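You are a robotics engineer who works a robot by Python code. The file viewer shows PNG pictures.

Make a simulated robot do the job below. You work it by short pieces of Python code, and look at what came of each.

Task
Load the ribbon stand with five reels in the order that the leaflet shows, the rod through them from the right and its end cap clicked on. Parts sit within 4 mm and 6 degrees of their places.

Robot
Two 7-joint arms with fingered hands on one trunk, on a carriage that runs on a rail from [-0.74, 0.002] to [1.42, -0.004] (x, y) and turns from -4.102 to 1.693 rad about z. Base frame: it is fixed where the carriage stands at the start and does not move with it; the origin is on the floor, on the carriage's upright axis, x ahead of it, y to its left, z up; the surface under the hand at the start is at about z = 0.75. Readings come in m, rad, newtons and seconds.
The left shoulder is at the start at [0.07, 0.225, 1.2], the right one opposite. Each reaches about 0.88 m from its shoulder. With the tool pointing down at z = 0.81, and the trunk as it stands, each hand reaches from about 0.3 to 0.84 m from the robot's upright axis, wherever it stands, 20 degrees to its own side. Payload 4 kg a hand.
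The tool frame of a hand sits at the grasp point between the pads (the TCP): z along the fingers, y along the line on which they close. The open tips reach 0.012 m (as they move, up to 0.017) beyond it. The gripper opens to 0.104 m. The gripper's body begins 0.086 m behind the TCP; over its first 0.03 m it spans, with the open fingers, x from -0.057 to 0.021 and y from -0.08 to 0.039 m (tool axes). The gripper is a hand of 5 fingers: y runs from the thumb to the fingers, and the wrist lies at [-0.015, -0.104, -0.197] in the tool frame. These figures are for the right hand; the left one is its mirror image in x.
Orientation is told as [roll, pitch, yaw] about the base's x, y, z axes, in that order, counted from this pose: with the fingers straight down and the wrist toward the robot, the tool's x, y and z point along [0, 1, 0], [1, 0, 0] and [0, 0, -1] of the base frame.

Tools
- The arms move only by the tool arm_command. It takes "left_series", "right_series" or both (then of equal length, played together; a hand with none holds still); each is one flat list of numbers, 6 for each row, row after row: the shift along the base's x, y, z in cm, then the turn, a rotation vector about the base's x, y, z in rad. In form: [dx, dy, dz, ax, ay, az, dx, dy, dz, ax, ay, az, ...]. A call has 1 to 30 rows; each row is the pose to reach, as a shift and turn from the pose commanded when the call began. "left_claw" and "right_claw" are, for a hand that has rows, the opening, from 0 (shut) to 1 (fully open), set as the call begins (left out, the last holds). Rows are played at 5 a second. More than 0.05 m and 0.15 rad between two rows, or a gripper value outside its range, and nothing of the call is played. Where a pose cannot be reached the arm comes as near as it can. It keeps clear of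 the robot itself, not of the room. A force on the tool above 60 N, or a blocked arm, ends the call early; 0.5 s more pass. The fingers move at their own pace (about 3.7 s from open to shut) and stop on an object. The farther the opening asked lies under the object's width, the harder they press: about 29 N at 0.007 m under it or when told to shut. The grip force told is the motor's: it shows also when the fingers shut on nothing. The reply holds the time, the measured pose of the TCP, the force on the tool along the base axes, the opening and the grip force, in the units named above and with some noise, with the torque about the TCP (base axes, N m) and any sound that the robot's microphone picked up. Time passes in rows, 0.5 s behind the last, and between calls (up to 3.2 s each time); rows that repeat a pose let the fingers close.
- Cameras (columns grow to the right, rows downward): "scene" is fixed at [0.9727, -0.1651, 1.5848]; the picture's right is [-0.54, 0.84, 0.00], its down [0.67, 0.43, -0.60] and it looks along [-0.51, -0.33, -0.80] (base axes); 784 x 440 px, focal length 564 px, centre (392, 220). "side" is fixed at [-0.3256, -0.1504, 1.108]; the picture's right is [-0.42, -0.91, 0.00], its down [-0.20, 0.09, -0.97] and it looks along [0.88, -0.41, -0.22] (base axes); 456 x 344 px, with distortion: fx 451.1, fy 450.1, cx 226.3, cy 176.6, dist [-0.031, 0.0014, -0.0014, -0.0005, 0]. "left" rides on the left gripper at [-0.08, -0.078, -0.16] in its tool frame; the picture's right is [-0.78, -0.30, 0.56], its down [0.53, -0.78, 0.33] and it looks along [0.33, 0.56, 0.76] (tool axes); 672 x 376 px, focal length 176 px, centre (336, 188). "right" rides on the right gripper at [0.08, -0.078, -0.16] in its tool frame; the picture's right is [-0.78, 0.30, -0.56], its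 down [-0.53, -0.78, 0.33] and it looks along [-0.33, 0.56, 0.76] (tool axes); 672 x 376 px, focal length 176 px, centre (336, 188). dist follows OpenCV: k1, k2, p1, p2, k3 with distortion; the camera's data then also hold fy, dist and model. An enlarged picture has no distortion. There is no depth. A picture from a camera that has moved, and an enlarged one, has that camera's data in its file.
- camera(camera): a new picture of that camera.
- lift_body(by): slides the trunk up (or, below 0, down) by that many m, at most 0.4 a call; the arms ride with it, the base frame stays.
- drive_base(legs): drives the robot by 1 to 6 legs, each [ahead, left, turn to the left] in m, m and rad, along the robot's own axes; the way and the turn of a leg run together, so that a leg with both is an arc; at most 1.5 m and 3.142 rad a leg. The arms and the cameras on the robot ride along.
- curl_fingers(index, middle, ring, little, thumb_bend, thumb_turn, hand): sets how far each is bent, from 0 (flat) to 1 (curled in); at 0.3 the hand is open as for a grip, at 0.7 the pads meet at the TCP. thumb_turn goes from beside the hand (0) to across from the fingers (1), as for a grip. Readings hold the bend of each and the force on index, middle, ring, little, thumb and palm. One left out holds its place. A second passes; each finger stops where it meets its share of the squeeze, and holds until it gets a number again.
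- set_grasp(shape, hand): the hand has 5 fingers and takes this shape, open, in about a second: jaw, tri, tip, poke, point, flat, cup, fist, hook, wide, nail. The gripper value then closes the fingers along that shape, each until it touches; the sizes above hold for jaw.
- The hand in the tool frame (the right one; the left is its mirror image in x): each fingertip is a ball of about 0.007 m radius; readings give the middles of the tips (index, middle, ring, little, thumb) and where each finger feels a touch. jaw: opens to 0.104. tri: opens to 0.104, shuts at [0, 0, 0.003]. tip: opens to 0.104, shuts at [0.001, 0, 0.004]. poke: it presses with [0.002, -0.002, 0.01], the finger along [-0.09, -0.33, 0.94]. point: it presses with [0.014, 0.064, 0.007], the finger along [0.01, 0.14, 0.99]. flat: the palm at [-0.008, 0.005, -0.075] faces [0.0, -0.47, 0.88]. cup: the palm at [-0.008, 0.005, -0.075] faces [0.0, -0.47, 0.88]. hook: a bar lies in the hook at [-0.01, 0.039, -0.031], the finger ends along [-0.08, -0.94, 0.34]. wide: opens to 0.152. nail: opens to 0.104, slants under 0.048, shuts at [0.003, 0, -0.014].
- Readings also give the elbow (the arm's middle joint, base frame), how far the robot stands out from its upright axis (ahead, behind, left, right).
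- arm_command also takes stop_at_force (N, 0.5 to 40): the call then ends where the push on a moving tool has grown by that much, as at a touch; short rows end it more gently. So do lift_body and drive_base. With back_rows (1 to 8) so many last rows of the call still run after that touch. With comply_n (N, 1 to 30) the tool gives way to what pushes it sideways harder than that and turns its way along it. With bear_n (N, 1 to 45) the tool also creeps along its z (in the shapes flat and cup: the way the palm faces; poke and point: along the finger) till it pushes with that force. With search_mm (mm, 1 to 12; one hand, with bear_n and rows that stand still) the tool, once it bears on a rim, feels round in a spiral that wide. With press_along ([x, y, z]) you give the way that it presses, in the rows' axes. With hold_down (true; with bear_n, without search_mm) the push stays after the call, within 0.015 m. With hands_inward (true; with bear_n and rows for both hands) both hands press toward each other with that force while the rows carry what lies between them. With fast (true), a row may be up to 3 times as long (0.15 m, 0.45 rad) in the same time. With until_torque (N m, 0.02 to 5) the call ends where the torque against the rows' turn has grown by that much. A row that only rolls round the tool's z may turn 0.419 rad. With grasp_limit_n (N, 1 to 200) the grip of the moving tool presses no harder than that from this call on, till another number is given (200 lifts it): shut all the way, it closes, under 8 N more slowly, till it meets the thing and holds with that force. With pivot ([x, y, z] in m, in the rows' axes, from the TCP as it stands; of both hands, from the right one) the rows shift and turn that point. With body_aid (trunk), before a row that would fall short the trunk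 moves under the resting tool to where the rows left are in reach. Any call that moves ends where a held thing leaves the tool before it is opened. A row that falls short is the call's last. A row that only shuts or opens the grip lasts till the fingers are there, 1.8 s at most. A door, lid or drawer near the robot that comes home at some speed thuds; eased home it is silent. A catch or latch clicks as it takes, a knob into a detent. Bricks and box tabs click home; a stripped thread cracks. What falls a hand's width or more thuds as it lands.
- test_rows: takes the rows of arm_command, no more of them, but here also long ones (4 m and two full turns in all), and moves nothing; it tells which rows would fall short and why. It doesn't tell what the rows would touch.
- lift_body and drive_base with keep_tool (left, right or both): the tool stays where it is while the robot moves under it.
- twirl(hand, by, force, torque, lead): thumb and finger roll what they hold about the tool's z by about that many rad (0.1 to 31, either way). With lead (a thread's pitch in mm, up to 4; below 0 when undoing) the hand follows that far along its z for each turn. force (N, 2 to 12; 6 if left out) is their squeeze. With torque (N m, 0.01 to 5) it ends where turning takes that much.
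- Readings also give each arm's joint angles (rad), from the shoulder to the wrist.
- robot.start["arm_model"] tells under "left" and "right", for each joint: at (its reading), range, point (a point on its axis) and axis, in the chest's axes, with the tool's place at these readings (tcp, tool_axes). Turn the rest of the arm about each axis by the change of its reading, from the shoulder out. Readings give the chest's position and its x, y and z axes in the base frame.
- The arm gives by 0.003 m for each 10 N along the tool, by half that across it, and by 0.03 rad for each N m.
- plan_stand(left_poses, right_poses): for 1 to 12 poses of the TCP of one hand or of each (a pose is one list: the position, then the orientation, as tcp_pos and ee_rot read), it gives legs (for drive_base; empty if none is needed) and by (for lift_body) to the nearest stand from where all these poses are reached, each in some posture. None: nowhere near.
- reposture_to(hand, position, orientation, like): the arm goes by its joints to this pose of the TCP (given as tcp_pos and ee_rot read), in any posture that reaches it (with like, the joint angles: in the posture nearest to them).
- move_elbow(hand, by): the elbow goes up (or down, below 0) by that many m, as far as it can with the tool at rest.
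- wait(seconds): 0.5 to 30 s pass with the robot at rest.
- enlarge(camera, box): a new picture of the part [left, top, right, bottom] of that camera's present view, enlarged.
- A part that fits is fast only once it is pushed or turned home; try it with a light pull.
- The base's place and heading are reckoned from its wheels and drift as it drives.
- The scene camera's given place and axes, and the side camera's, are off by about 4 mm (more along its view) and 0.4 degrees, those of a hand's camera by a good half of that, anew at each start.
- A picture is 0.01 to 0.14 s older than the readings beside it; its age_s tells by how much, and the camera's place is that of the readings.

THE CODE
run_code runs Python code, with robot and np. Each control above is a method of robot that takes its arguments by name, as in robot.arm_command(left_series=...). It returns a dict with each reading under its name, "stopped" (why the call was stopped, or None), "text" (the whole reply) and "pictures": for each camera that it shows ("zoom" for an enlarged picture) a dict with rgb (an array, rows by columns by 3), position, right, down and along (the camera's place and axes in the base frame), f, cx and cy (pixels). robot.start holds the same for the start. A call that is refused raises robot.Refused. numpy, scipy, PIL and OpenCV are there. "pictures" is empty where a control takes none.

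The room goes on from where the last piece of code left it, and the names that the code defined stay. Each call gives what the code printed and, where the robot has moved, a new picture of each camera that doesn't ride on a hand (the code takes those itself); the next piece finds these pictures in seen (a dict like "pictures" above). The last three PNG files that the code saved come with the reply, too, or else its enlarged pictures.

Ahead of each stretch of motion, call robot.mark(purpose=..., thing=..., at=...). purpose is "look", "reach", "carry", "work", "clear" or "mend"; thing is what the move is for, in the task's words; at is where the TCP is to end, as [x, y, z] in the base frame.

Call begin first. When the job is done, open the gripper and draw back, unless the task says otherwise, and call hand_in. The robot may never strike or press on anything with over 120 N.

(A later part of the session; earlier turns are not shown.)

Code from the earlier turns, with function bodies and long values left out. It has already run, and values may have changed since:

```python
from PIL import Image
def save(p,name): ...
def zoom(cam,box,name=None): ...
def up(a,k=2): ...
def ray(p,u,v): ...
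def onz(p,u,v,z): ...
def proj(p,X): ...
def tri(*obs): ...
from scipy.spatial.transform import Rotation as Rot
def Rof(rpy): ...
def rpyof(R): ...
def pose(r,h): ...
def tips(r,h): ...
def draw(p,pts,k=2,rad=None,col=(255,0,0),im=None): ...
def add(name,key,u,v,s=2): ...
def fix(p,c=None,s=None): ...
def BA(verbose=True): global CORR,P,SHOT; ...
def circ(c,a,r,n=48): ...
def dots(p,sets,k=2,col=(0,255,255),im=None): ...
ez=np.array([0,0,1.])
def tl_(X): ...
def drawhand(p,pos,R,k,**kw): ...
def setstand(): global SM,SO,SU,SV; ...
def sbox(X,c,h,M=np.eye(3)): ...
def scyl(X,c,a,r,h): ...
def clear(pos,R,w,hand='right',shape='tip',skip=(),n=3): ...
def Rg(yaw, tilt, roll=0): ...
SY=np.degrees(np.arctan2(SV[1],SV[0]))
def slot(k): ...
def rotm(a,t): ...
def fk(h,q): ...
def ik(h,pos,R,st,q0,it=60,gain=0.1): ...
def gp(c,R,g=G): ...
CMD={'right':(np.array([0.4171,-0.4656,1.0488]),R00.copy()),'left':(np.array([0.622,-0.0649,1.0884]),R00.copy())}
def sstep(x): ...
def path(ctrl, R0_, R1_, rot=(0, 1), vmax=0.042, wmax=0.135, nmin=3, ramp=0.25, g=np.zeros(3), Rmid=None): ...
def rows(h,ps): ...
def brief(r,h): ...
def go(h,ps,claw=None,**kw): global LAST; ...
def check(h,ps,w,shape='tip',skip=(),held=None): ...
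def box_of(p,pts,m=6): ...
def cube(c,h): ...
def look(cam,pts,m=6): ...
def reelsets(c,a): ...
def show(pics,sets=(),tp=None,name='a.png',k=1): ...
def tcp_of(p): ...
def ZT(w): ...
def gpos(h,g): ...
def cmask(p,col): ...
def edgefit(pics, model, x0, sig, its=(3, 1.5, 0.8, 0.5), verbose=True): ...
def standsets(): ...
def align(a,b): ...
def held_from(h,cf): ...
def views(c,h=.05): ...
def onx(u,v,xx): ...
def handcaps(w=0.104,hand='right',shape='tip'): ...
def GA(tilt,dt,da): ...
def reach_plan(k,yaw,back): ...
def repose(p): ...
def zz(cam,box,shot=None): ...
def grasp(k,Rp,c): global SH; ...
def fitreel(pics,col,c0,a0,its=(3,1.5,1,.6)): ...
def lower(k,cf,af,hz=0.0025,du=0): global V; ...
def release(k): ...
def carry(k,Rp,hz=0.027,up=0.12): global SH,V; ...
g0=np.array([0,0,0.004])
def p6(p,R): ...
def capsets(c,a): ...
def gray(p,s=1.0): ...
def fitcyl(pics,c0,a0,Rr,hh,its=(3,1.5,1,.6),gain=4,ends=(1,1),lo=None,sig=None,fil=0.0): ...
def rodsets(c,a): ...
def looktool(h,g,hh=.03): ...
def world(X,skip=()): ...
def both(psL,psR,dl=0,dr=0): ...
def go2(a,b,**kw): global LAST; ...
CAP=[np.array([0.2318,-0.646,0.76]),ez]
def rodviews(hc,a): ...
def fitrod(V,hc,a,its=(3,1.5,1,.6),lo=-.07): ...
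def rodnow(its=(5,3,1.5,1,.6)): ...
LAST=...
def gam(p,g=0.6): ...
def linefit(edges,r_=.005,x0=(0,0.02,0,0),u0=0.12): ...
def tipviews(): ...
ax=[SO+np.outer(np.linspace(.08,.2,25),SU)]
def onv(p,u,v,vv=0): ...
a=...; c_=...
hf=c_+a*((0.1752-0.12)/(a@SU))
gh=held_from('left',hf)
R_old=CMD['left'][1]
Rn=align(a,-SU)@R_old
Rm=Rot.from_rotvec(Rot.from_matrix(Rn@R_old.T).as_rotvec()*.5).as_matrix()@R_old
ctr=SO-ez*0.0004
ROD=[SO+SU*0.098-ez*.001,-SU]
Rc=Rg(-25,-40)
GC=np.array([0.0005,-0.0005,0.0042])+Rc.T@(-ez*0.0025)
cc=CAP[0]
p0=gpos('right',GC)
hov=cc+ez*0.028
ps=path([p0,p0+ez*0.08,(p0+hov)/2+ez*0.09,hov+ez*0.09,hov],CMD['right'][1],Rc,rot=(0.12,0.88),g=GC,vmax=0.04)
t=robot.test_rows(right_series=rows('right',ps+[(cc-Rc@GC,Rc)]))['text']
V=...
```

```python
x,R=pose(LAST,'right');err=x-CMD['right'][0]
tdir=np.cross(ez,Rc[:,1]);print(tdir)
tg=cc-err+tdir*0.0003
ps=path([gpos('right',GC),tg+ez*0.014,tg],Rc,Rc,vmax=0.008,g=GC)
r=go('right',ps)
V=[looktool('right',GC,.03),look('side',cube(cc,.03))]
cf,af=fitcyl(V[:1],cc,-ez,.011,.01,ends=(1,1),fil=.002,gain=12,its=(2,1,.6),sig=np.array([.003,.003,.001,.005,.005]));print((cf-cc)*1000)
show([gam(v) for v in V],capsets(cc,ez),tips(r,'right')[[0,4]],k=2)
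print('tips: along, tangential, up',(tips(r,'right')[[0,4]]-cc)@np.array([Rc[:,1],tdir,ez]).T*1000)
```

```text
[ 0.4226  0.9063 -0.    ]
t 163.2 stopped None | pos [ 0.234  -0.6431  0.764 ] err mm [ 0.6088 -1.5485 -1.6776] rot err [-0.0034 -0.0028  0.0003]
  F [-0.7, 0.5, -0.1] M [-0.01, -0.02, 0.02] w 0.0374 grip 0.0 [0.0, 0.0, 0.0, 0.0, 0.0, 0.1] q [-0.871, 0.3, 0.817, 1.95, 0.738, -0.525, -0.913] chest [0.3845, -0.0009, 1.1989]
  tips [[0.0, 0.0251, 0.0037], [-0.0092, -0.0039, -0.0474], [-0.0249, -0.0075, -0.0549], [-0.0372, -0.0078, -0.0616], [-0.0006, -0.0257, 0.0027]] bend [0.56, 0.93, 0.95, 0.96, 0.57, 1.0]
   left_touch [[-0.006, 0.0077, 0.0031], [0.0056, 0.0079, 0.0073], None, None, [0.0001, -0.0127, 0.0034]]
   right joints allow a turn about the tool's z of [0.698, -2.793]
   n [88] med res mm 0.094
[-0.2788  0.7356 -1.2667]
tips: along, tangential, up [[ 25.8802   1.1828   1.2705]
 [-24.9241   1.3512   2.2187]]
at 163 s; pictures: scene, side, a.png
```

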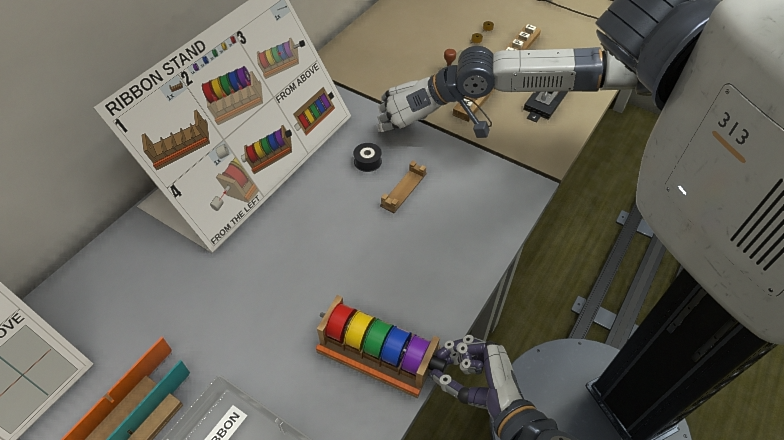

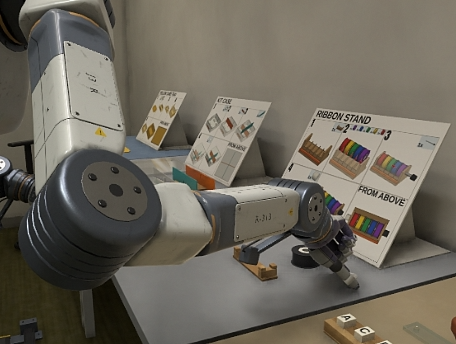

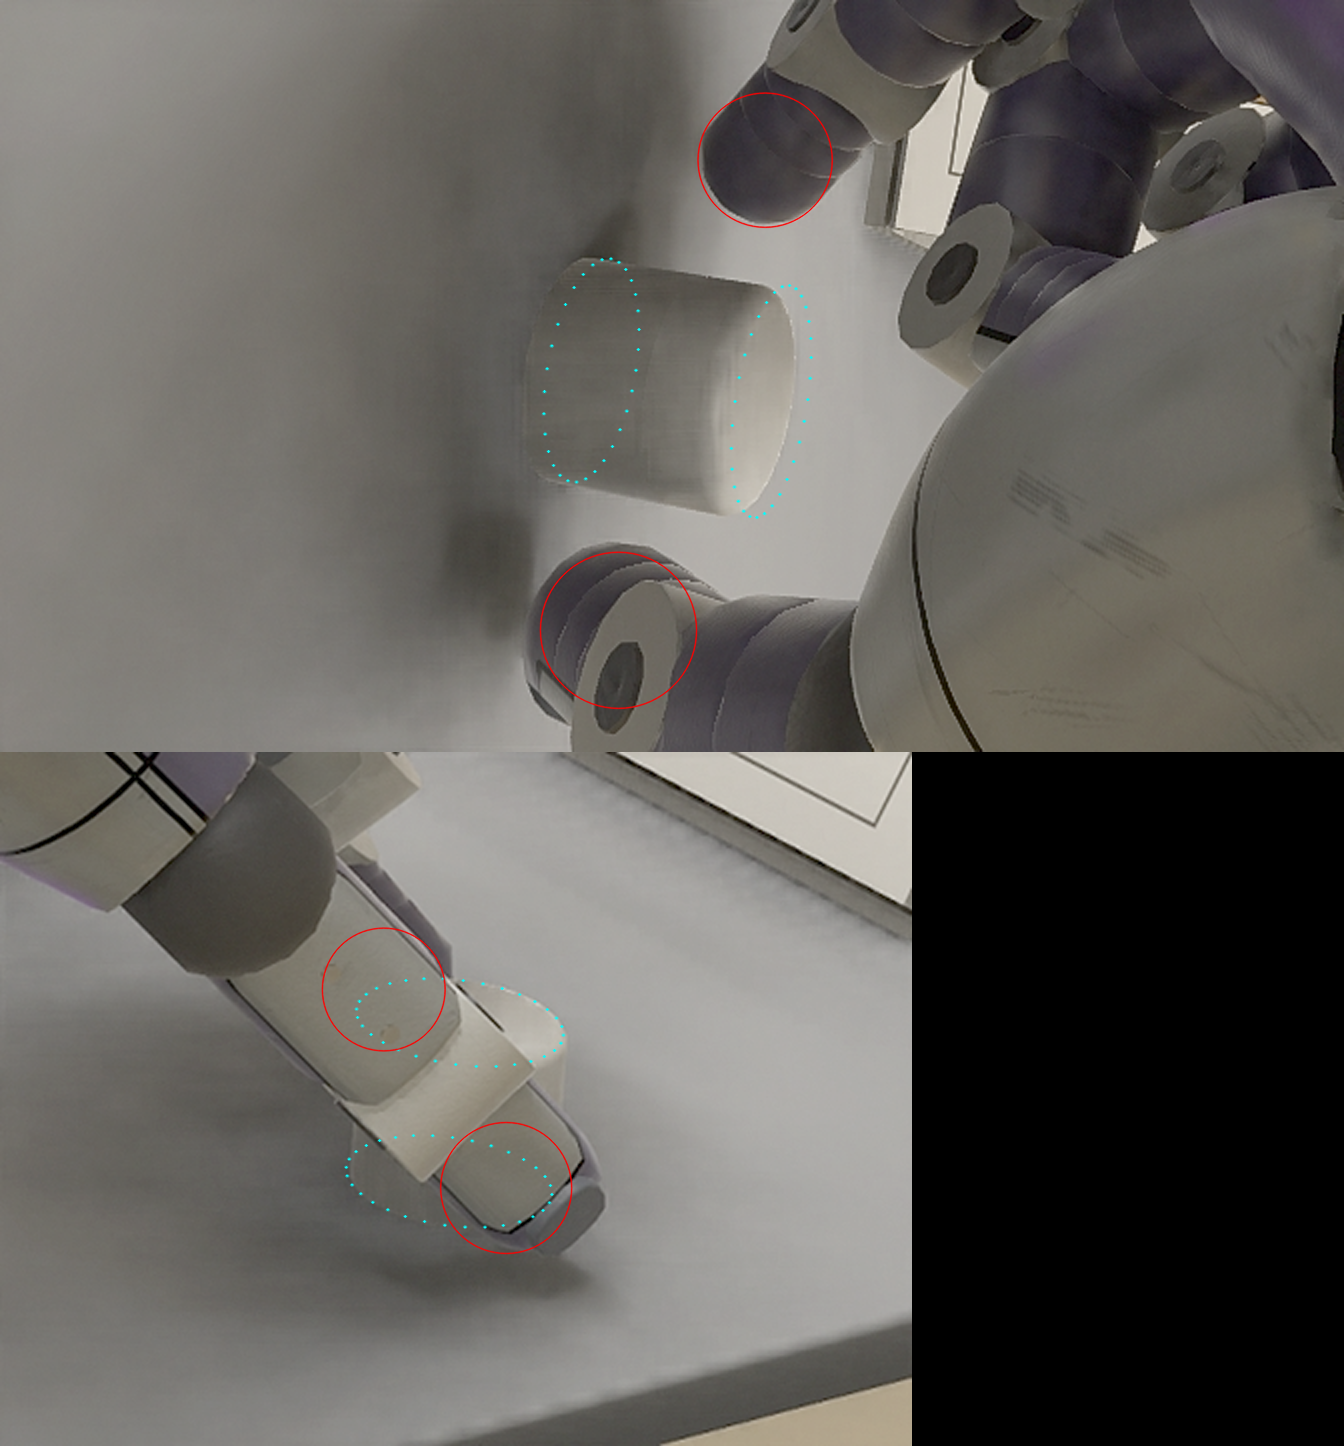

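```python
r=go('right',[CMD['right']],claw=0.0,grasp_limit_n=11)
pn=looktool('right',GC,.025);x,R=pose(LAST,'right')
cf,af=fitcyl([pn],cc-ez*.001,-ez,.011,.01,ends=(1,1),fil=.002,gain=12,its=(2.5,1.5,1,.6),sig=np.array([.003,.003,.002,.03,.03]));print(R.T@(cf-x),R.T@af,af)
show([gam(pn)],capsets(cf,af),tips(r,'right')[[0,4]],name='b.png')
gc=R.T@(cf-x);ac=R.T@(-ez)
Rq=Rg(SY,50);print(Rq@ac,SU)
p0=gpos('right',gc);tg=SO-SU*0.128+ez*0.003
ps=path([p0,p0+ez*0.11,(p0+tg)/2+ez*0.09,tg+ez*0.07-SU*0.02,tg],Rc,Rq,rot=(0.08,0.9),g=gc,vmax=0.038)
check('right',ps,0.02,skip=('cap',),held=np.vstack(capsets(gc,ac)))
pts,rad,nm=handcaps(0.02);print('leaflet',[round(float((world(p+pts@R_.T)['leaf']-rad).min())*1000) for p,R_ in ps])
```

```text
t 165.0 stopped None | pos [ 0.2342 -0.643   0.7643] err mm [ 0.8088 -1.4485 -1.3776] rot err [-0.003  -0.0019  0.0003]
  F [0.4, -0.2, 1.4] M [-0.01, -0.02, 0.02] w 0.018 grip 11.2 [9.9, 0.1, 0.0, 0.0, 9.6, 0.0] q [-0.871, 0.3, 0.817, 1.95, 0.738, -0.525, -0.913] chest [0.3846, -0.0009, 1.1989]
  tips [[-0.0004, 0.0149, 0.0041], [-0.0094, -0.0031, -0.052], [-0.0245, -0.0076, -0.0597], [-0.0367, -0.0076, -0.0654], [-0.0002, -0.0165, 0.0029]] bend [0.63, 0.96, 0.98, 0.99, 0.64, 1.0]
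   left_mean force [-0.28, 0.06, -0.75]
   left_touch [[-0.0079, 0.0074, 0.0031], [0.0054, 0.008, 0.0076], None, None, [-0.0011, -0.0119, 0.0027]]
   right_mean force [0.04, -0.05, 0.14]
   right_touch [[0.0009, 0.0107, 0.0037], None, None, None, [0.0006, -0.0109, 0.0038]]
   right joints allow a turn about the tool's z of [0.698, -2.793]
   n [74] med res mm 0.07
[ 0.0013 -0.0003  0.0054] [ 0.6312 -0.0099  0.7756] [-0.0134 -0.0124 -0.9998]
[-0.136   0.9907  0.0019] [-0.133   0.9911  0.    ]
23 rows; clearance [(15.0, 'table', 't3', 0), (21.5, 'table', 't3', 1), (26.7, 'rod', 't3', 22)]
  held [(2, 'table'), (9, 'table'), (23, 'table'), (44, 'table'), (49, 'black'), (48, 'black'), (55, 'black'), (59, 'black'), (65, 'black'), (79, 'black'), (80, 'holder'), (82, 'holder'), (93, 'holder'), (93, 'table'), (91, 'table'), (89, 'table'), (75, 'Lwall'), (55, 'Lwall'), (44, 'Lwall'), (29, 'rod'), (23, 'rod'), (22, 'rod'), (22, 'rod')]
   every row is in reach
right fingertips at the last pose, as now bent (base frame): [[0.705, -0.518, 0.797], [0.693, -0.569, 0.826], [0.692, -0.585, 0.82], [0.692, -0.597, 0.815], [0.674, -0.523, 0.798]]
leaflet [79, 80, 85, 97, 112, 124, 135, 144, 144, 144, 144, 143, 143, 143, 142, 121, 101, 82, 70, 67, 65, 64, 64]
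at 165 s; pictures: scene, side, b.png
```

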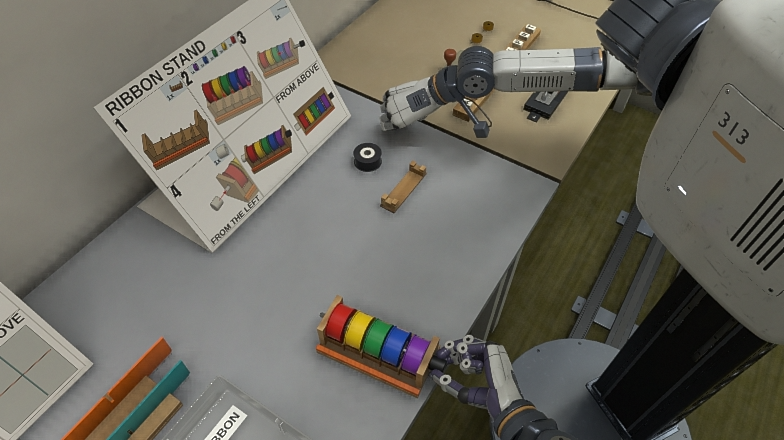

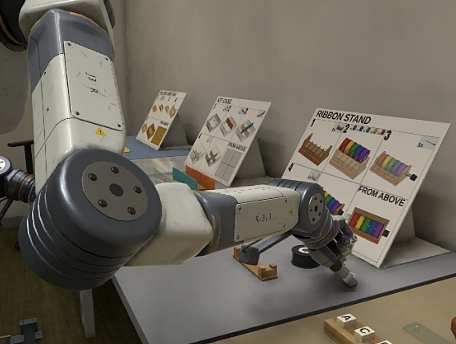

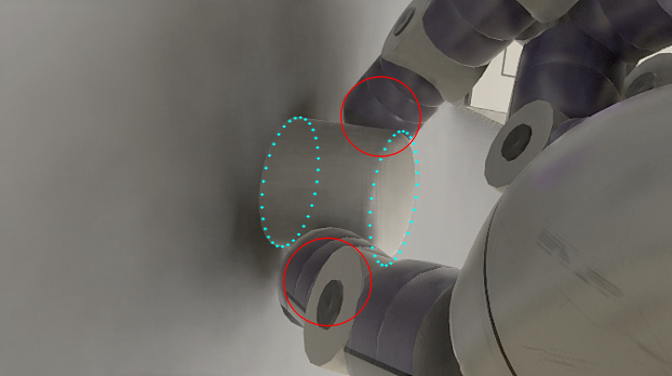

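```python
print(np.array([p for p,R in ps]))
robot.mark(purpose='carry',thing='end cap',at=[float(x) for x in ps[-1][0]])
r=go('right',ps)
x,R=pose(r,'right');c=x+R@gc;a=R@ac
print((c-SO)@SM,a@SM)
pts=np.vstack([cube(c,.025),cube(SO-SU*.095,.02)])
P=[look('scene',pts),look('side',pts),look('right',pts)]
show(P,capsets(c,a),name='a.png')
```

```text
[[ 0.2334 -0.6415  0.7668]
 [ 0.2338 -0.6414  0.7733]
 [ 0.2374 -0.6405  0.788 ]
 [ 0.2504 -0.637   0.8084]
 [ 0.2746 -0.6309  0.827 ]
 [ 0.3032 -0.6239  0.8398]
 [ 0.3314 -0.6172  0.8482]
 [ 0.359  -0.6108  0.854 ]
 [ 0.3863 -0.6046  0.858 ]
 [ 0.4134 -0.5984  0.8606]
 [ 0.4405 -0.5923  0.8622]
 [ 0.4675 -0.5862  0.8628]
 [ 0.4947 -0.58    0.8625]
 [ 0.5221 -0.5737  0.8613]
 [ 0.5499 -0.5672  0.8591]
 [ 0.5782 -0.5604  0.8557]
 [ 0.6074 -0.5531  0.8507]
 [ 0.6374 -0.545   0.8431]
 [ 0.6646 -0.5365  0.8322]
 [ 0.6827 -0.529   0.8184]
 [ 0.6889 -0.5243  0.8062]
 [ 0.6895 -0.5225  0.8004]
 [ 0.6895 -0.5222  0.7995]]
t 169.9 stopped None | pos [ 0.6915 -0.5235  0.799 ] err mm [ 2.0441 -1.2725 -0.4697] rot err [-0.0035 -0.0015  0.0006]
  F [0.2, 0.0, 0.7] M [0.04, 0.0, 0.01] w 0.0179 grip 10.6 [9.3, 0.1, 0.1, 0.1, 9.3, 0.0] q [0.593, 0.56, -0.232, 0.869, 1.618, -1.599, -0.623] chest [0.3847, -0.0003, 1.1979]
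  tips [[-0.0004, 0.0149, 0.0041], [-0.0084, -0.0016, -0.0584], [-0.0243, -0.0035, -0.0662], [-0.0367, -0.0057, -0.07], [-0.0002, -0.0165, 0.0029]] bend [0.63, 1.0, 1.0, 1.0, 0.64, 1.0]
   left_touch [[-0.0075, 0.0083, 0.0028], [0.0059, 0.0077, 0.0066], None, None, [0.0001, -0.0114, 0.0027]]
   right_touch [[0.0011, 0.0113, 0.0036], None, None, None, [0.0004, -0.0095, 0.0041]]
   right joints allow a turn about the tool's z of [2.618, -0.349]
[ 0.0019 -0.1295  0.0025] [-0.0036  1.     -0.0018]
at 170 s; pictures: scene, side, a.png
```

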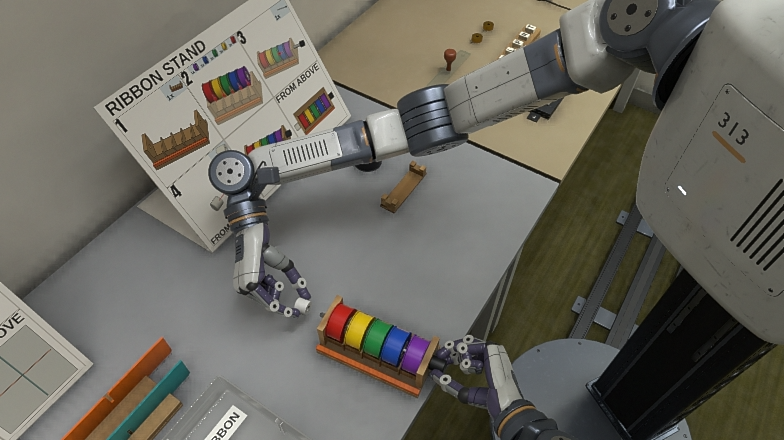

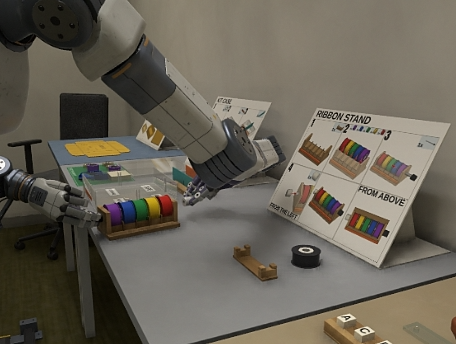

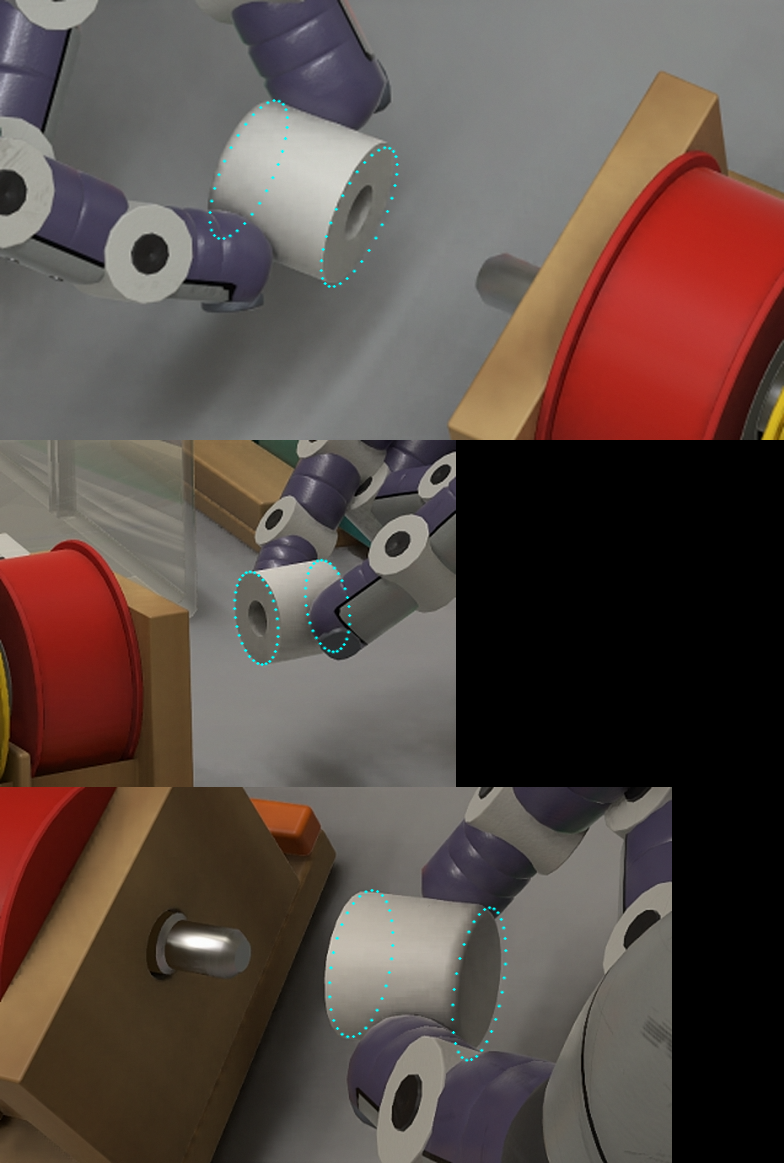

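```python
c1,a1=fitcyl(P[:2],c,a,.011,.01,ends=(1,1),fil=.002)
print((c1-SO)@SM*1000,a1@SM,'mouth',(c1+a1*.01-SO)@SM*1000)
c2,a2=fitcyl(P,c,a,.011,.01,ends=(1,1),fil=.002)
print((c2-SO)@SM*1000,a2@SM,'mouth',(c2+a2*.01-SO)@SM*1000)
pin=SO+SM@np.array([.0007,-.1003,-.001])
pinsets=[circ(pin,SU,.0025,12),circ(pin+SU*.003,SU,.004,20),circ(pin+SU*.013,SU,.004,20),circ(pin+SU*.013,SU,.005,20)]
show(P,[circ(c1+a1*.01,a1,.011,32),circ(c1-a1*.01,a1,.011,32),circ(c1+a1*.01,a1,.00425,16)]+pinsets,name='a.png',k=2)
print(LAST['left_force'],LAST['left_finger forces'])
```

```text
n [81, 97] med res mm 0.08
[   1.749  -130.3846    2.6217] [-0.0403  0.9992 -0.0019] mouth [   1.3456 -120.3928    2.6028]
   n [77, 98, 33] med res mm 0.088
[   1.7743 -130.3256    2.6271] [-0.0384  0.9993  0.0013] mouth [   1.3904 -120.333     2.6398]
[-0.3, 0.6, -0.5] [8.4, 7.3, 0.0, 0.0, 15.1, 0.0]
at 170 s; pictures: none, as the robot has not moved
```

View /tmp/a.png

```text
The path /tmp/a.png does not exist. Please provide a valid path.
```

```python
import os;print(os.getcwd())
pts=np.vstack([cube(c1,.014),cube(pin,.012)])
P=[look('scene',pts),look('side',pts),look('right',pts)]
show(P,[circ(c1+a1*.01,a1,.011,32),circ(c1-a1*.01,a1,.011,32),circ(c1+a1*.01,a1,.00425,16)]+pinsets,name='b.png',k=1)
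```

```text
/workdir/runs/start0
at 170 s; pictures: b.png
```

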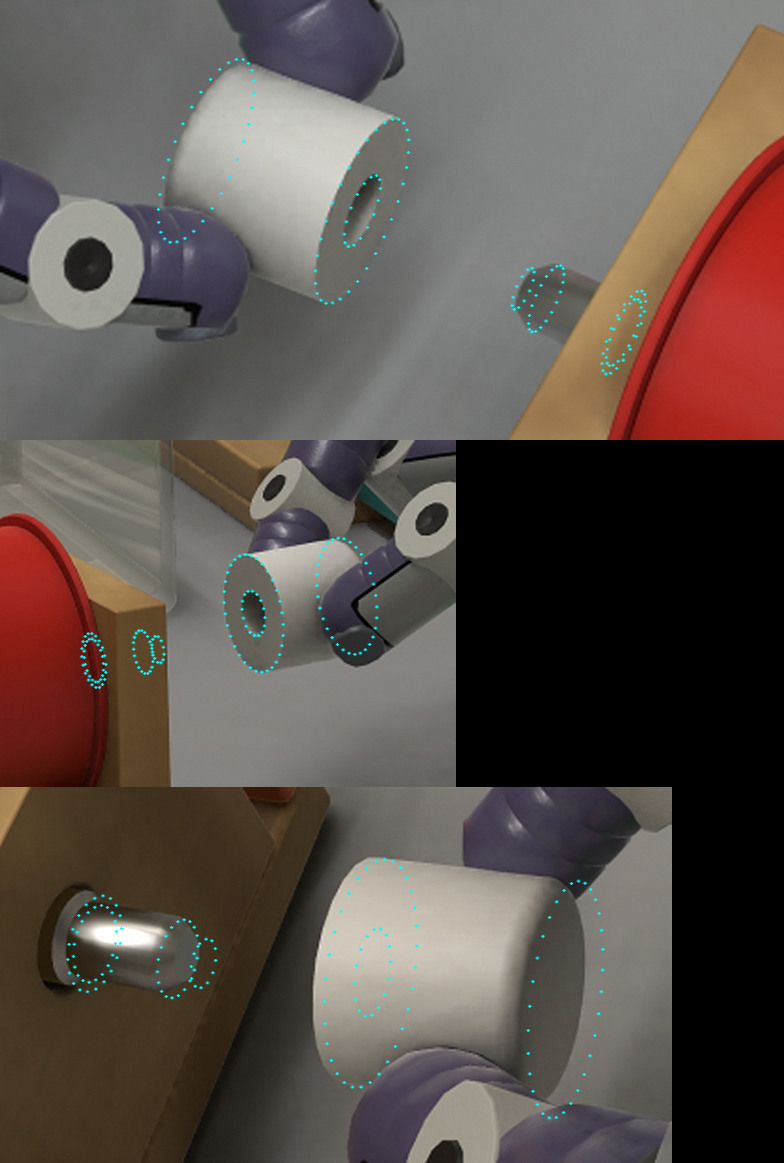

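```python
def capmove(c_,a_,tgt_mouth,at=SU,mid=None,vmax=.008,nmin=4):
    # relative move: bring measured mouth/axis to the target
    p0,R0_=CMD['right'];m=c_+a_*.01
    xm,Rm=pose(LAST,'right')
    g=Rm.T@(m-xm)
    s=p0+R0_@g;d=tgt_mouth-m
    R1=align(a_,at)@R0_
    lat=d-SU*(d@SU)
    return path([s,s+lat+SU*(d@SU)*.5,s+d],R0_,R1,rot=(0,.8),vmax=vmax,g=g,nmin=nmin)
print(align(a1,SU)@a1@SM)
ps=capmove(c1,a1,pin-SU*.003)
print(np.array([(p-CMD['right'][0])@SM*1000 for p,R in ps]))
robot.mark(purpose='carry',thing='end cap',at=[float(x) for x in ps[-1][0]])
r=go('right',ps)
def capmeas(c,a,name='a.png',ends=(1,1),n=2):
    global P
    pts=np.vstack([cube(c,.016),cube(pin+SU*.006,.012)])
    P=[look('scene',pts),look('side',pts),look('right',pts)]
    c1,a1=fitcyl(P[:n],c,a,.011,.01,ends=ends,fil=.002)
    print('cap',(c1-SO)@SM*1000,a1@SM,'mouth',(c1+a1*.01-SO)@SM*1000)
    show(P,[circ(c1+a1*.01,a1,.011,32),circ(c1-a1*.01,a1,.011,32),circ(c1+a1*.01,a1,.00425,16)]+pinsets,name=name,k=1)
    return c1,a1
c1,a1=capmeas(pin-SU*.013,SU)
```

```text
[-0.  1. -0.]
[[-0.2518  2.7552 -1.072 ]
 [-0.8579  8.3646 -2.6853]
 [-1.1969 14.1622 -3.5254]
 [-1.2156 17.0684 -3.6296]]
t 171.2 stopped None | pos [ 0.6877 -0.5068  0.7964] err mm [ 1.7192 -1.3276  0.5599] rot err [ 0.0018 -0.0039  0.0019]
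  F [-0.3, -0.3, 0.1] M [-0.02, 0.01, 0.03] w 0.0179 grip 10.8 [9.4, 0.0, 0.0, 0.0, 9.4, 0.0] q [0.496, 0.569, -0.197, 1.004, 1.632, -1.545, -0.55] chest [0.3848, -0.0003, 1.1979]
  tips [[-0.0004, 0.0149, 0.0041], [-0.0084, -0.0016, -0.0584], [-0.0243, -0.0035, -0.0662], [-0.0367, -0.0057, -0.07], [-0.0002, -0.0165, 0.0029]] bend [0.63, 1.0, 1.0, 1.0, 0.64, 1.0]
   left_touch [[-0.0069, 0.0083, 0.0035], [0.0065, 0.0083, 0.0073], None, None, [0.0004, -0.0118, 0.0033]]
   right_touch [[0.0008, 0.0109, 0.0043], None, None, None, [0.0, -0.0103, 0.0038]]
   right joints allow a turn about the tool's z of [2.793, -0.524]
   n [97, 78] med res mm 0.059
cap [   1.1374 -113.4308   -0.6619] [-0.0026  1.     -0.0007] mouth [   1.1119 -103.4309   -0.6687]
at 171 s; pictures: scene, side, a.png
```

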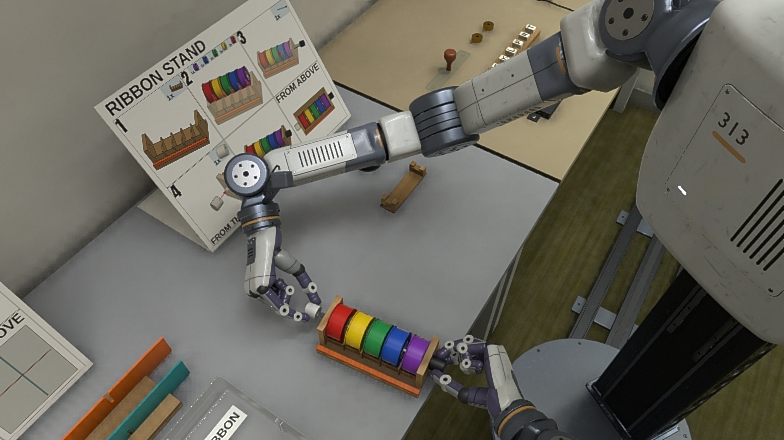

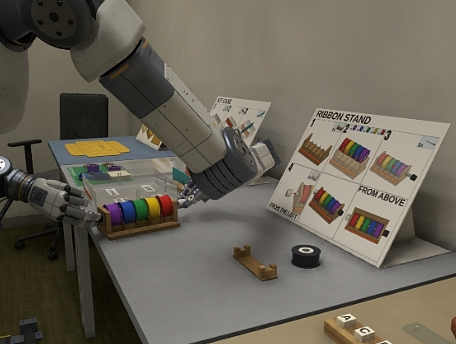

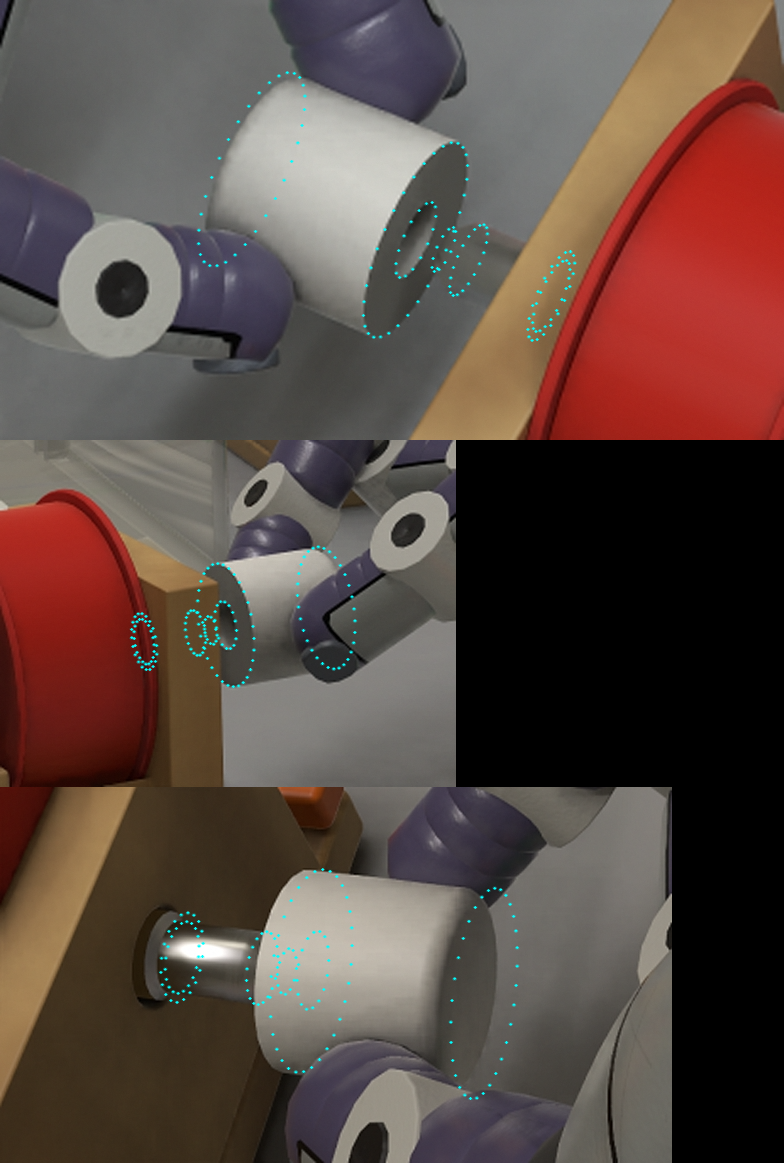

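```python
p0,R0_=CMD['right']
lat=SM@np.array([-.0004,0,-.0003])
ps=[(p0+SU*d+lat*min(1,d/.004),R0_) for d in (.002,.004,.006,.008,.010,.012,.014,.0155,.017)]
robot.mark(purpose='work',thing='end cap',at=[float(x) for x in ps[-1][0]])
xb=pose(LAST,'right')[0]
r=go('right',ps,stop_at_force=5)
print('moved',(pose(r,'right')[0]-xb)@SM*1000,'FR',np.array(r['right_force'])@SM,'FL',np.array(r['left_force'])@SM)
c1,a1=capmeas(c1+pose(r,'right')[0]-xb,SU,ends=(0,1))
```

```text
t 173.6 stopped None | pos [ 0.6847 -0.4916  0.7968] err mm [ 1.3768 -2.9234  1.2599] rot err [ 0.0019 -0.0049  0.0019]
  F [0.6, -3.6, -0.4] M [-0.03, -0.02, -0.01] w 0.0179 grip 10.8 [10.5, 0.1, 0.1, 0.0, 10.6, 0.0] q [0.44, 0.571, -0.187, 1.093, 1.634, -1.52, -0.51] chest [0.3847, -0.0003, 1.1979]
  tips [[-0.0004, 0.0149, 0.0041], [-0.0084, -0.0016, -0.0584], [-0.0243, -0.0035, -0.0662], [-0.0367, -0.0057, -0.07], [-0.001, -0.0159, 0.0026]] bend [0.63, 1.0, 1.0, 1.0, 0.64, 1.0]
   left_touch [[-0.0083, 0.0088, 0.0029], [0.0061, 0.0081, 0.0077], None, None, [-0.0015, -0.0123, 0.0033]]
   right_touch [[0.0016, 0.0109, 0.0036], None, None, None, [-0.0005, -0.0091, 0.0041]]
   right joints allow a turn about the tool's z of [2.793, -0.698]
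moved [-0.9516 15.464   0.4   ] FR [ 0.1158 -3.6478 -0.4   ] FL [ 1.0396  2.4838 -1.    ]
   n [41, 26] med res mm 0.061
cap [  0.3604 -98.1421  -1.1134] [-0.0185  0.9997 -0.0154] mouth [  0.1755 -88.145   -1.2669]
at 174 s; pictures: scene, side, a.png
```

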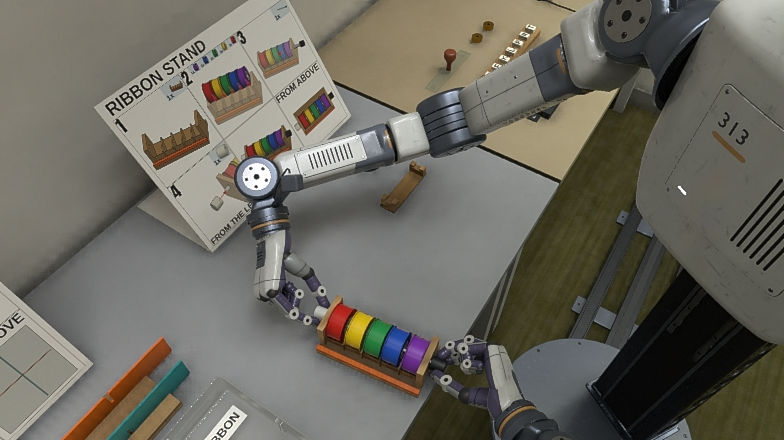

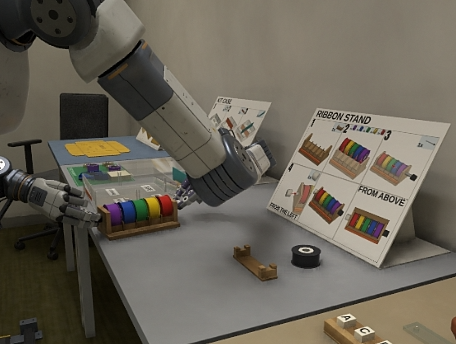

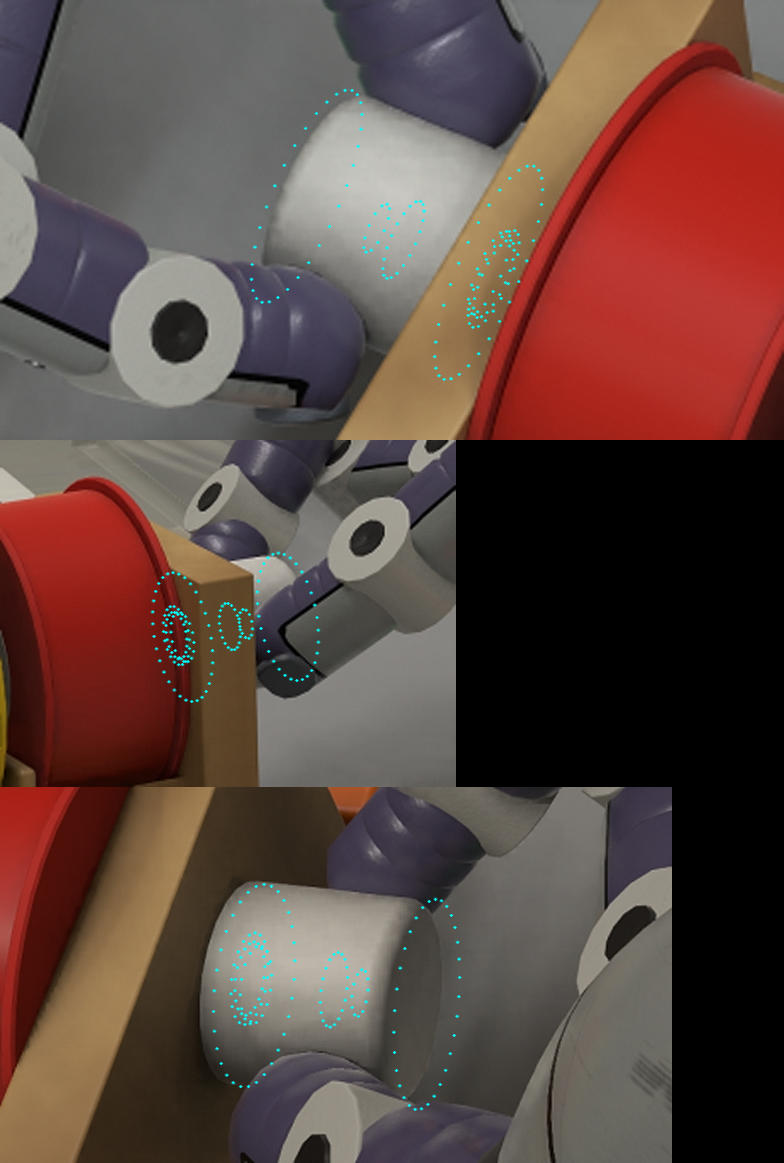

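```python
pR,RR=CMD['right'];pL,RL=CMD['left']
f=np.array([.15,.35,.55,.75,.9,1.])
psR=[(pR+SU*.0045*k,RR) for k in f];psL=[(pL-SU*.0040*k,RL) for k in f]
robot.mark(purpose='work',thing='end cap',at=[float(x) for x in psR[-1][0]])
xb=pose(LAST,'right')[0];xl=pose(LAST,'left')[0]
r=go2(psL,psR,stop_at_force=14,grasp_limit_n=16)
print(r['text'][-600:])
print('moved R',(pose(r,'right')[0]-xb)@SM*1000,'L',(pose(r,'left')[0]-xl)@SM*1000,'FR',np.array(r['right_force'])@SM,'FL',np.array(r['left_force'])@SM)
c1,a1=capmeas(c1+SU*.001,SU,ends=(0,1))
```

```text
t 175.2 stopped None | pos [ 0.655  -0.2861  0.7963] err mm [-2.7837  3.8282  1.5836] rot err [ 0.0028 -0.0018 -0.0004]
  F [-1.8, 9.3, 1.3] M [-0.01, -0.03, 0.03] w 0.0121 grip 16.2 [8.9, 7.6, 0.0, 0.0, 16.5, 0.1] q [0.492, 0.552, -1.257, 1.819, 1.651, -0.466, -2.416] chest [0.3847, -0.0001, 1.1979]
  tips [[-0.0095, 0.0127, 0.0038], [0.0088, 0.0112, 0.0046], [0.0252, -0.0043, -0.0665], [0.0375, -0.0046, -0.0712], [-0.0002, -0.0173, 0.0036]] bend [0.66, 0.67, 1.0, 1.0, 0.63, 1.0]
   left_touch [[-0.0065, 0.0086, 0.0029], [0.005, 0.0077, 0.008], None, None, [-0.0004, -0.0116, 0.0032]]
   right_touch [[0.0008, 0.0118, 0.003], None, None, None, [-0.0023, -0.0095, 0.0028]]
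   left joints allow a turn about the tool's z of [3.491, -2.269]
   right joints allow a turn about the tool's z of [2.793, -0.698]
t 175.2 stopped None | pos [ 0.6847 -0.4891  0.797 ] err mm [ 1.9753 -4.8834  1.4599] rot err [-0.0002 -0.0041 -0.0021]
  F [0.5, -9.0, -0.8] M [-0.01, 0.01, 0.02] w 0.0166 grip 16.1 [14.7, 0.0, 0.0, 0.0, 13.2, 0.1] q [0.431, 0.572, -0.185, 1.108, 1.632, -1.515, -0.499] chest [0.3847, -0.0001, 1.1979]
  tips [[0.0012, 0.0155, 0.0042], [-0.0096, -0.0026, -0.0581], [-0.0243, -0.0035, -0.0662], [-0.0367, -0.0057, -0.07], [-0.0012, -0.0146, 0.0027]] bend [0.63, 1.0, 1.0, 1.0, 0.64, 1.0]
   left_touch [[-0.0065, 0.0086, 0.0029], [0.005, 0.0077, 0.008], None, None, [-0.0004, -0.0116, 0.0032]]
   right_touch [[0.0008, 0.0118, 0.003], None, None, None, [-0.0023, -0.0095, 0.0028]]
   left joints allow a turn about the tool's z of [3.491, -2.269]
   right joints allow a turn about the tool's z of [2.793, -0.698]
2, -0.0146, 0.0027]]
right_touch: [[0.0008, 0.0118, 0.003], -, -, -, [-0.0023, -0.0095, 0.0028]]
right_joint angles: [0.431, 0.572, -0.185, 1.108, 1.632, -1.515, -0.499]
right_elbow: [0.3478, -0.4537, 0.9433]
left joints allow a turn about the tool's z of: [3.491, -2.269]
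right joints allow a turn about the tool's z of: [2.793, -0.698]
trunk travel left (down, up): [-0.694, 0.246]
robot x, y, heading: [0.384, 0.0004, -0.556]
stands out: [1.137, 1.213, 0.762, 0.809]
chest position: [0.3847, -0.0001, 1.1979]
chest axes: [[0.8517, -0.524, 0.0001], [0.524, 0.8517, -0.0001], [-0.0001, 0.0002, 1.0]]
moved R [0.3325 2.4778 0.2   ] L [-1.2425 -0.2368 -1.6   ] FR [-0.7015 -8.9865 -0.8   ] FL [-0.547   9.4568  1.3   ]
   n [48, 20] med res mm 0.047
cap [  0.7575 -98.3017  -0.7812] [-0.0615  0.9971 -0.0444] mouth [  0.1426 -88.3305  -1.2254]
at 175 s; pictures: scene, side, a.png
```

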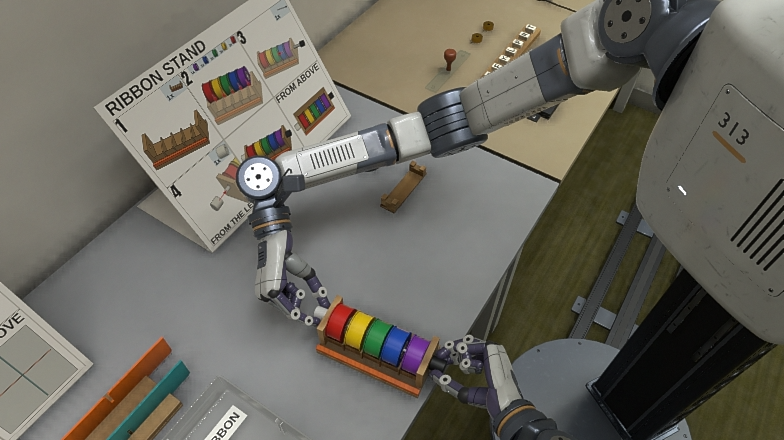

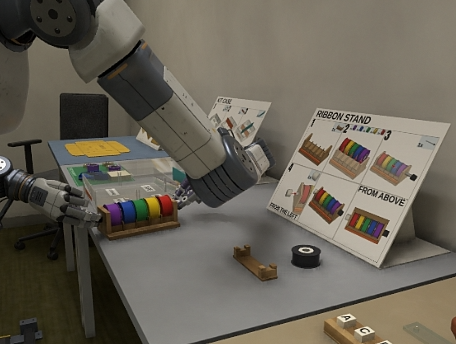

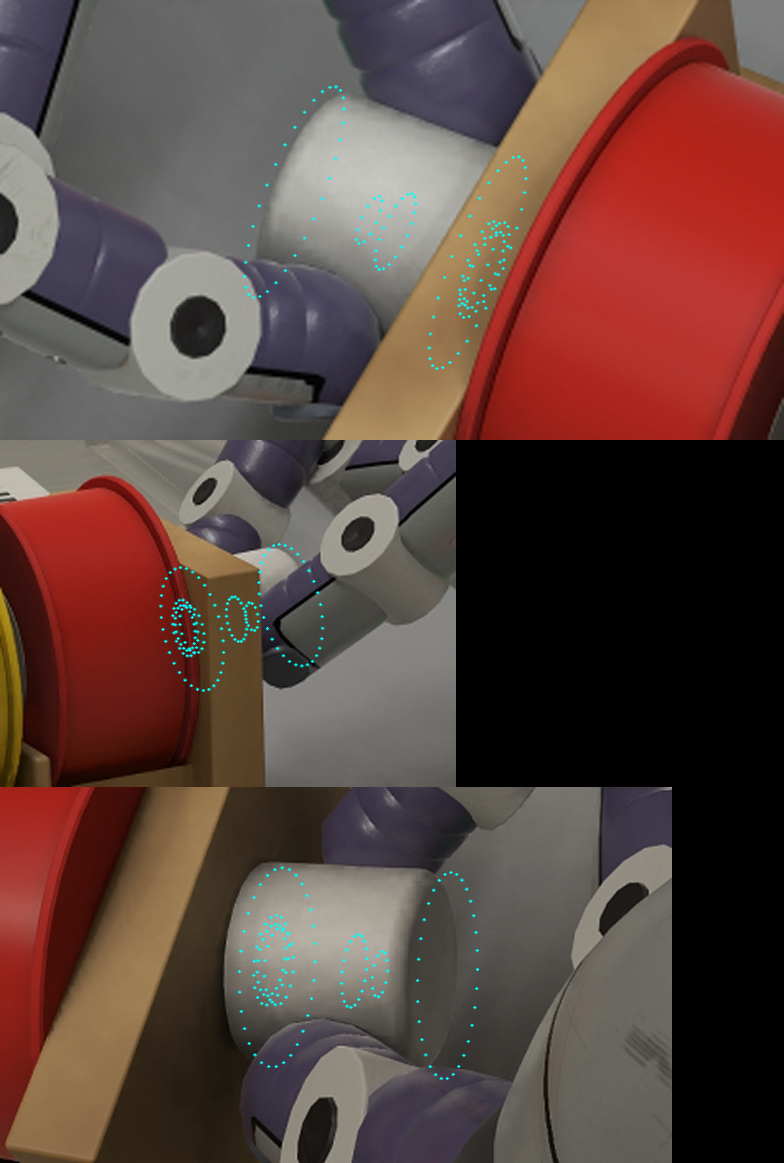

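```python
print(r['text'])
print((tips(r,'right')-SO)@SM*1000)
print((tips(r,'left')-SO)@SM*1000)
hd=SO+SU*.097
P2=[look('scene',cube(hd,.022)),look('left',cube(hd,.022)),look('side',cube(hd,.022))]
show(P2,[],name='a.png')
P3=[look('right',cube(SO-SU*.095,.025))]
Image.fromarray(gam(P3[0])['rgb'] if isinstance(gam(P3[0]),dict) else gam(P3[0])).save('b.png')
```

```text
time: 175.2
left_tcp_pos: [0.655, -0.2861, 0.7963]
left_ee_rot: [1.154, 0.002, -3.014]
left_force: [-1.8, 9.3, 1.3]
left_moment: [-0.01, -0.03, 0.03]
left_width: 0.0121
left_grip_force: 16.2
left_shape: tri
left_bend: [0.66, 0.67, 1.0, 1.0, 0.63, 1.0]
left_finger forces: [8.9, 7.6, 0.0, 0.0, 16.5, 0.1]
left_fingertips: [[-0.0095, 0.0127, 0.0038], [0.0088, 0.0112, 0.0046], [0.0252, -0.0043, -0.0665], [0.0375, -0.0046, -0.0712], [-0.0002, -0.0173, 0.0036]]
left_touch: [[-0.0065, 0.0086, 0.0029], [0.005, 0.0077, 0.008], -, -, [-0.0004, -0.0116, 0.0032]]
left_joint angles: [0.492, 0.552, -1.257, 1.819, 1.651, -0.466, -2.416]
left_elbow: [0.7722, 0.215, 0.9372]
right_tcp_pos: [0.6847, -0.4891, 0.797]
right_ee_rot: [0.874, -0.004, 0.091]
right_force: [0.5, -9.0, -0.8]
right_moment: [-0.01, 0.01, 0.02]
right_width: 0.0166
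right_grip_force: 16.1
right_shape: tip
right_bend: [0.63, 1.0, 1.0, 1.0, 0.64, 1.0]
right_finger forces: [14.7, 0.0, 0.0, 0.0, 13.2, 0.1]
right_fingertips: [[0.0012, 0.0155, 0.0042], [-0.0096, -0.0026, -0.0581], [-0.0243, -0.0035, -0.0662], [-0.0367, -0.0057, -0.07], [-0.0012, -0.0146, 0.0027]]
right_touch: [[0.0008, 0.0118, 0.003], -, -, -, [-0.0023, -0.0095, 0.0028]]
right_joint angles: [0.431, 0.572, -0.185, 1.108, 1.632, -1.515, -0.499]
right_elbow: [0.3478, -0.4537, 0.9433]
left joints allow a turn about the tool's z of: [3.491, -2.269]
right joints allow a turn about the tool's z of: [2.793, -0.698]
trunk travel left (down, up): [-0.694, 0.246]
robot x, y, heading: [0.384, 0.0004, -0.556]
stands out: [1.137, 1.213, 0.762, 0.809]
chest position: [0.3847, -0.0001, 1.1979]
chest axes: [[0.8517, -0.524, 0.0001], [0.524, 0.8517, -0.0001], [-0.0001, 0.0002, 1.0]]
[[  15.6309  -96.1664    1.2437]
 [  -4.8986 -150.0536   32.8704]
 [  -6.4368 -165.6482   26.7917]
 [  -9.0674 -176.4185   19.7121]
 [ -14.5523  -97.5787    0.2454]]
[[-15.1435 106.0951  -7.9936]
 [-13.7236  97.9468   8.4188]
 [  2.0278 156.2301  52.2294]
 [  2.2976 155.5467  65.3797]
 [ 14.818  102.3388   0.6512]]
at 175 s; pictures: a.png, b.png
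```

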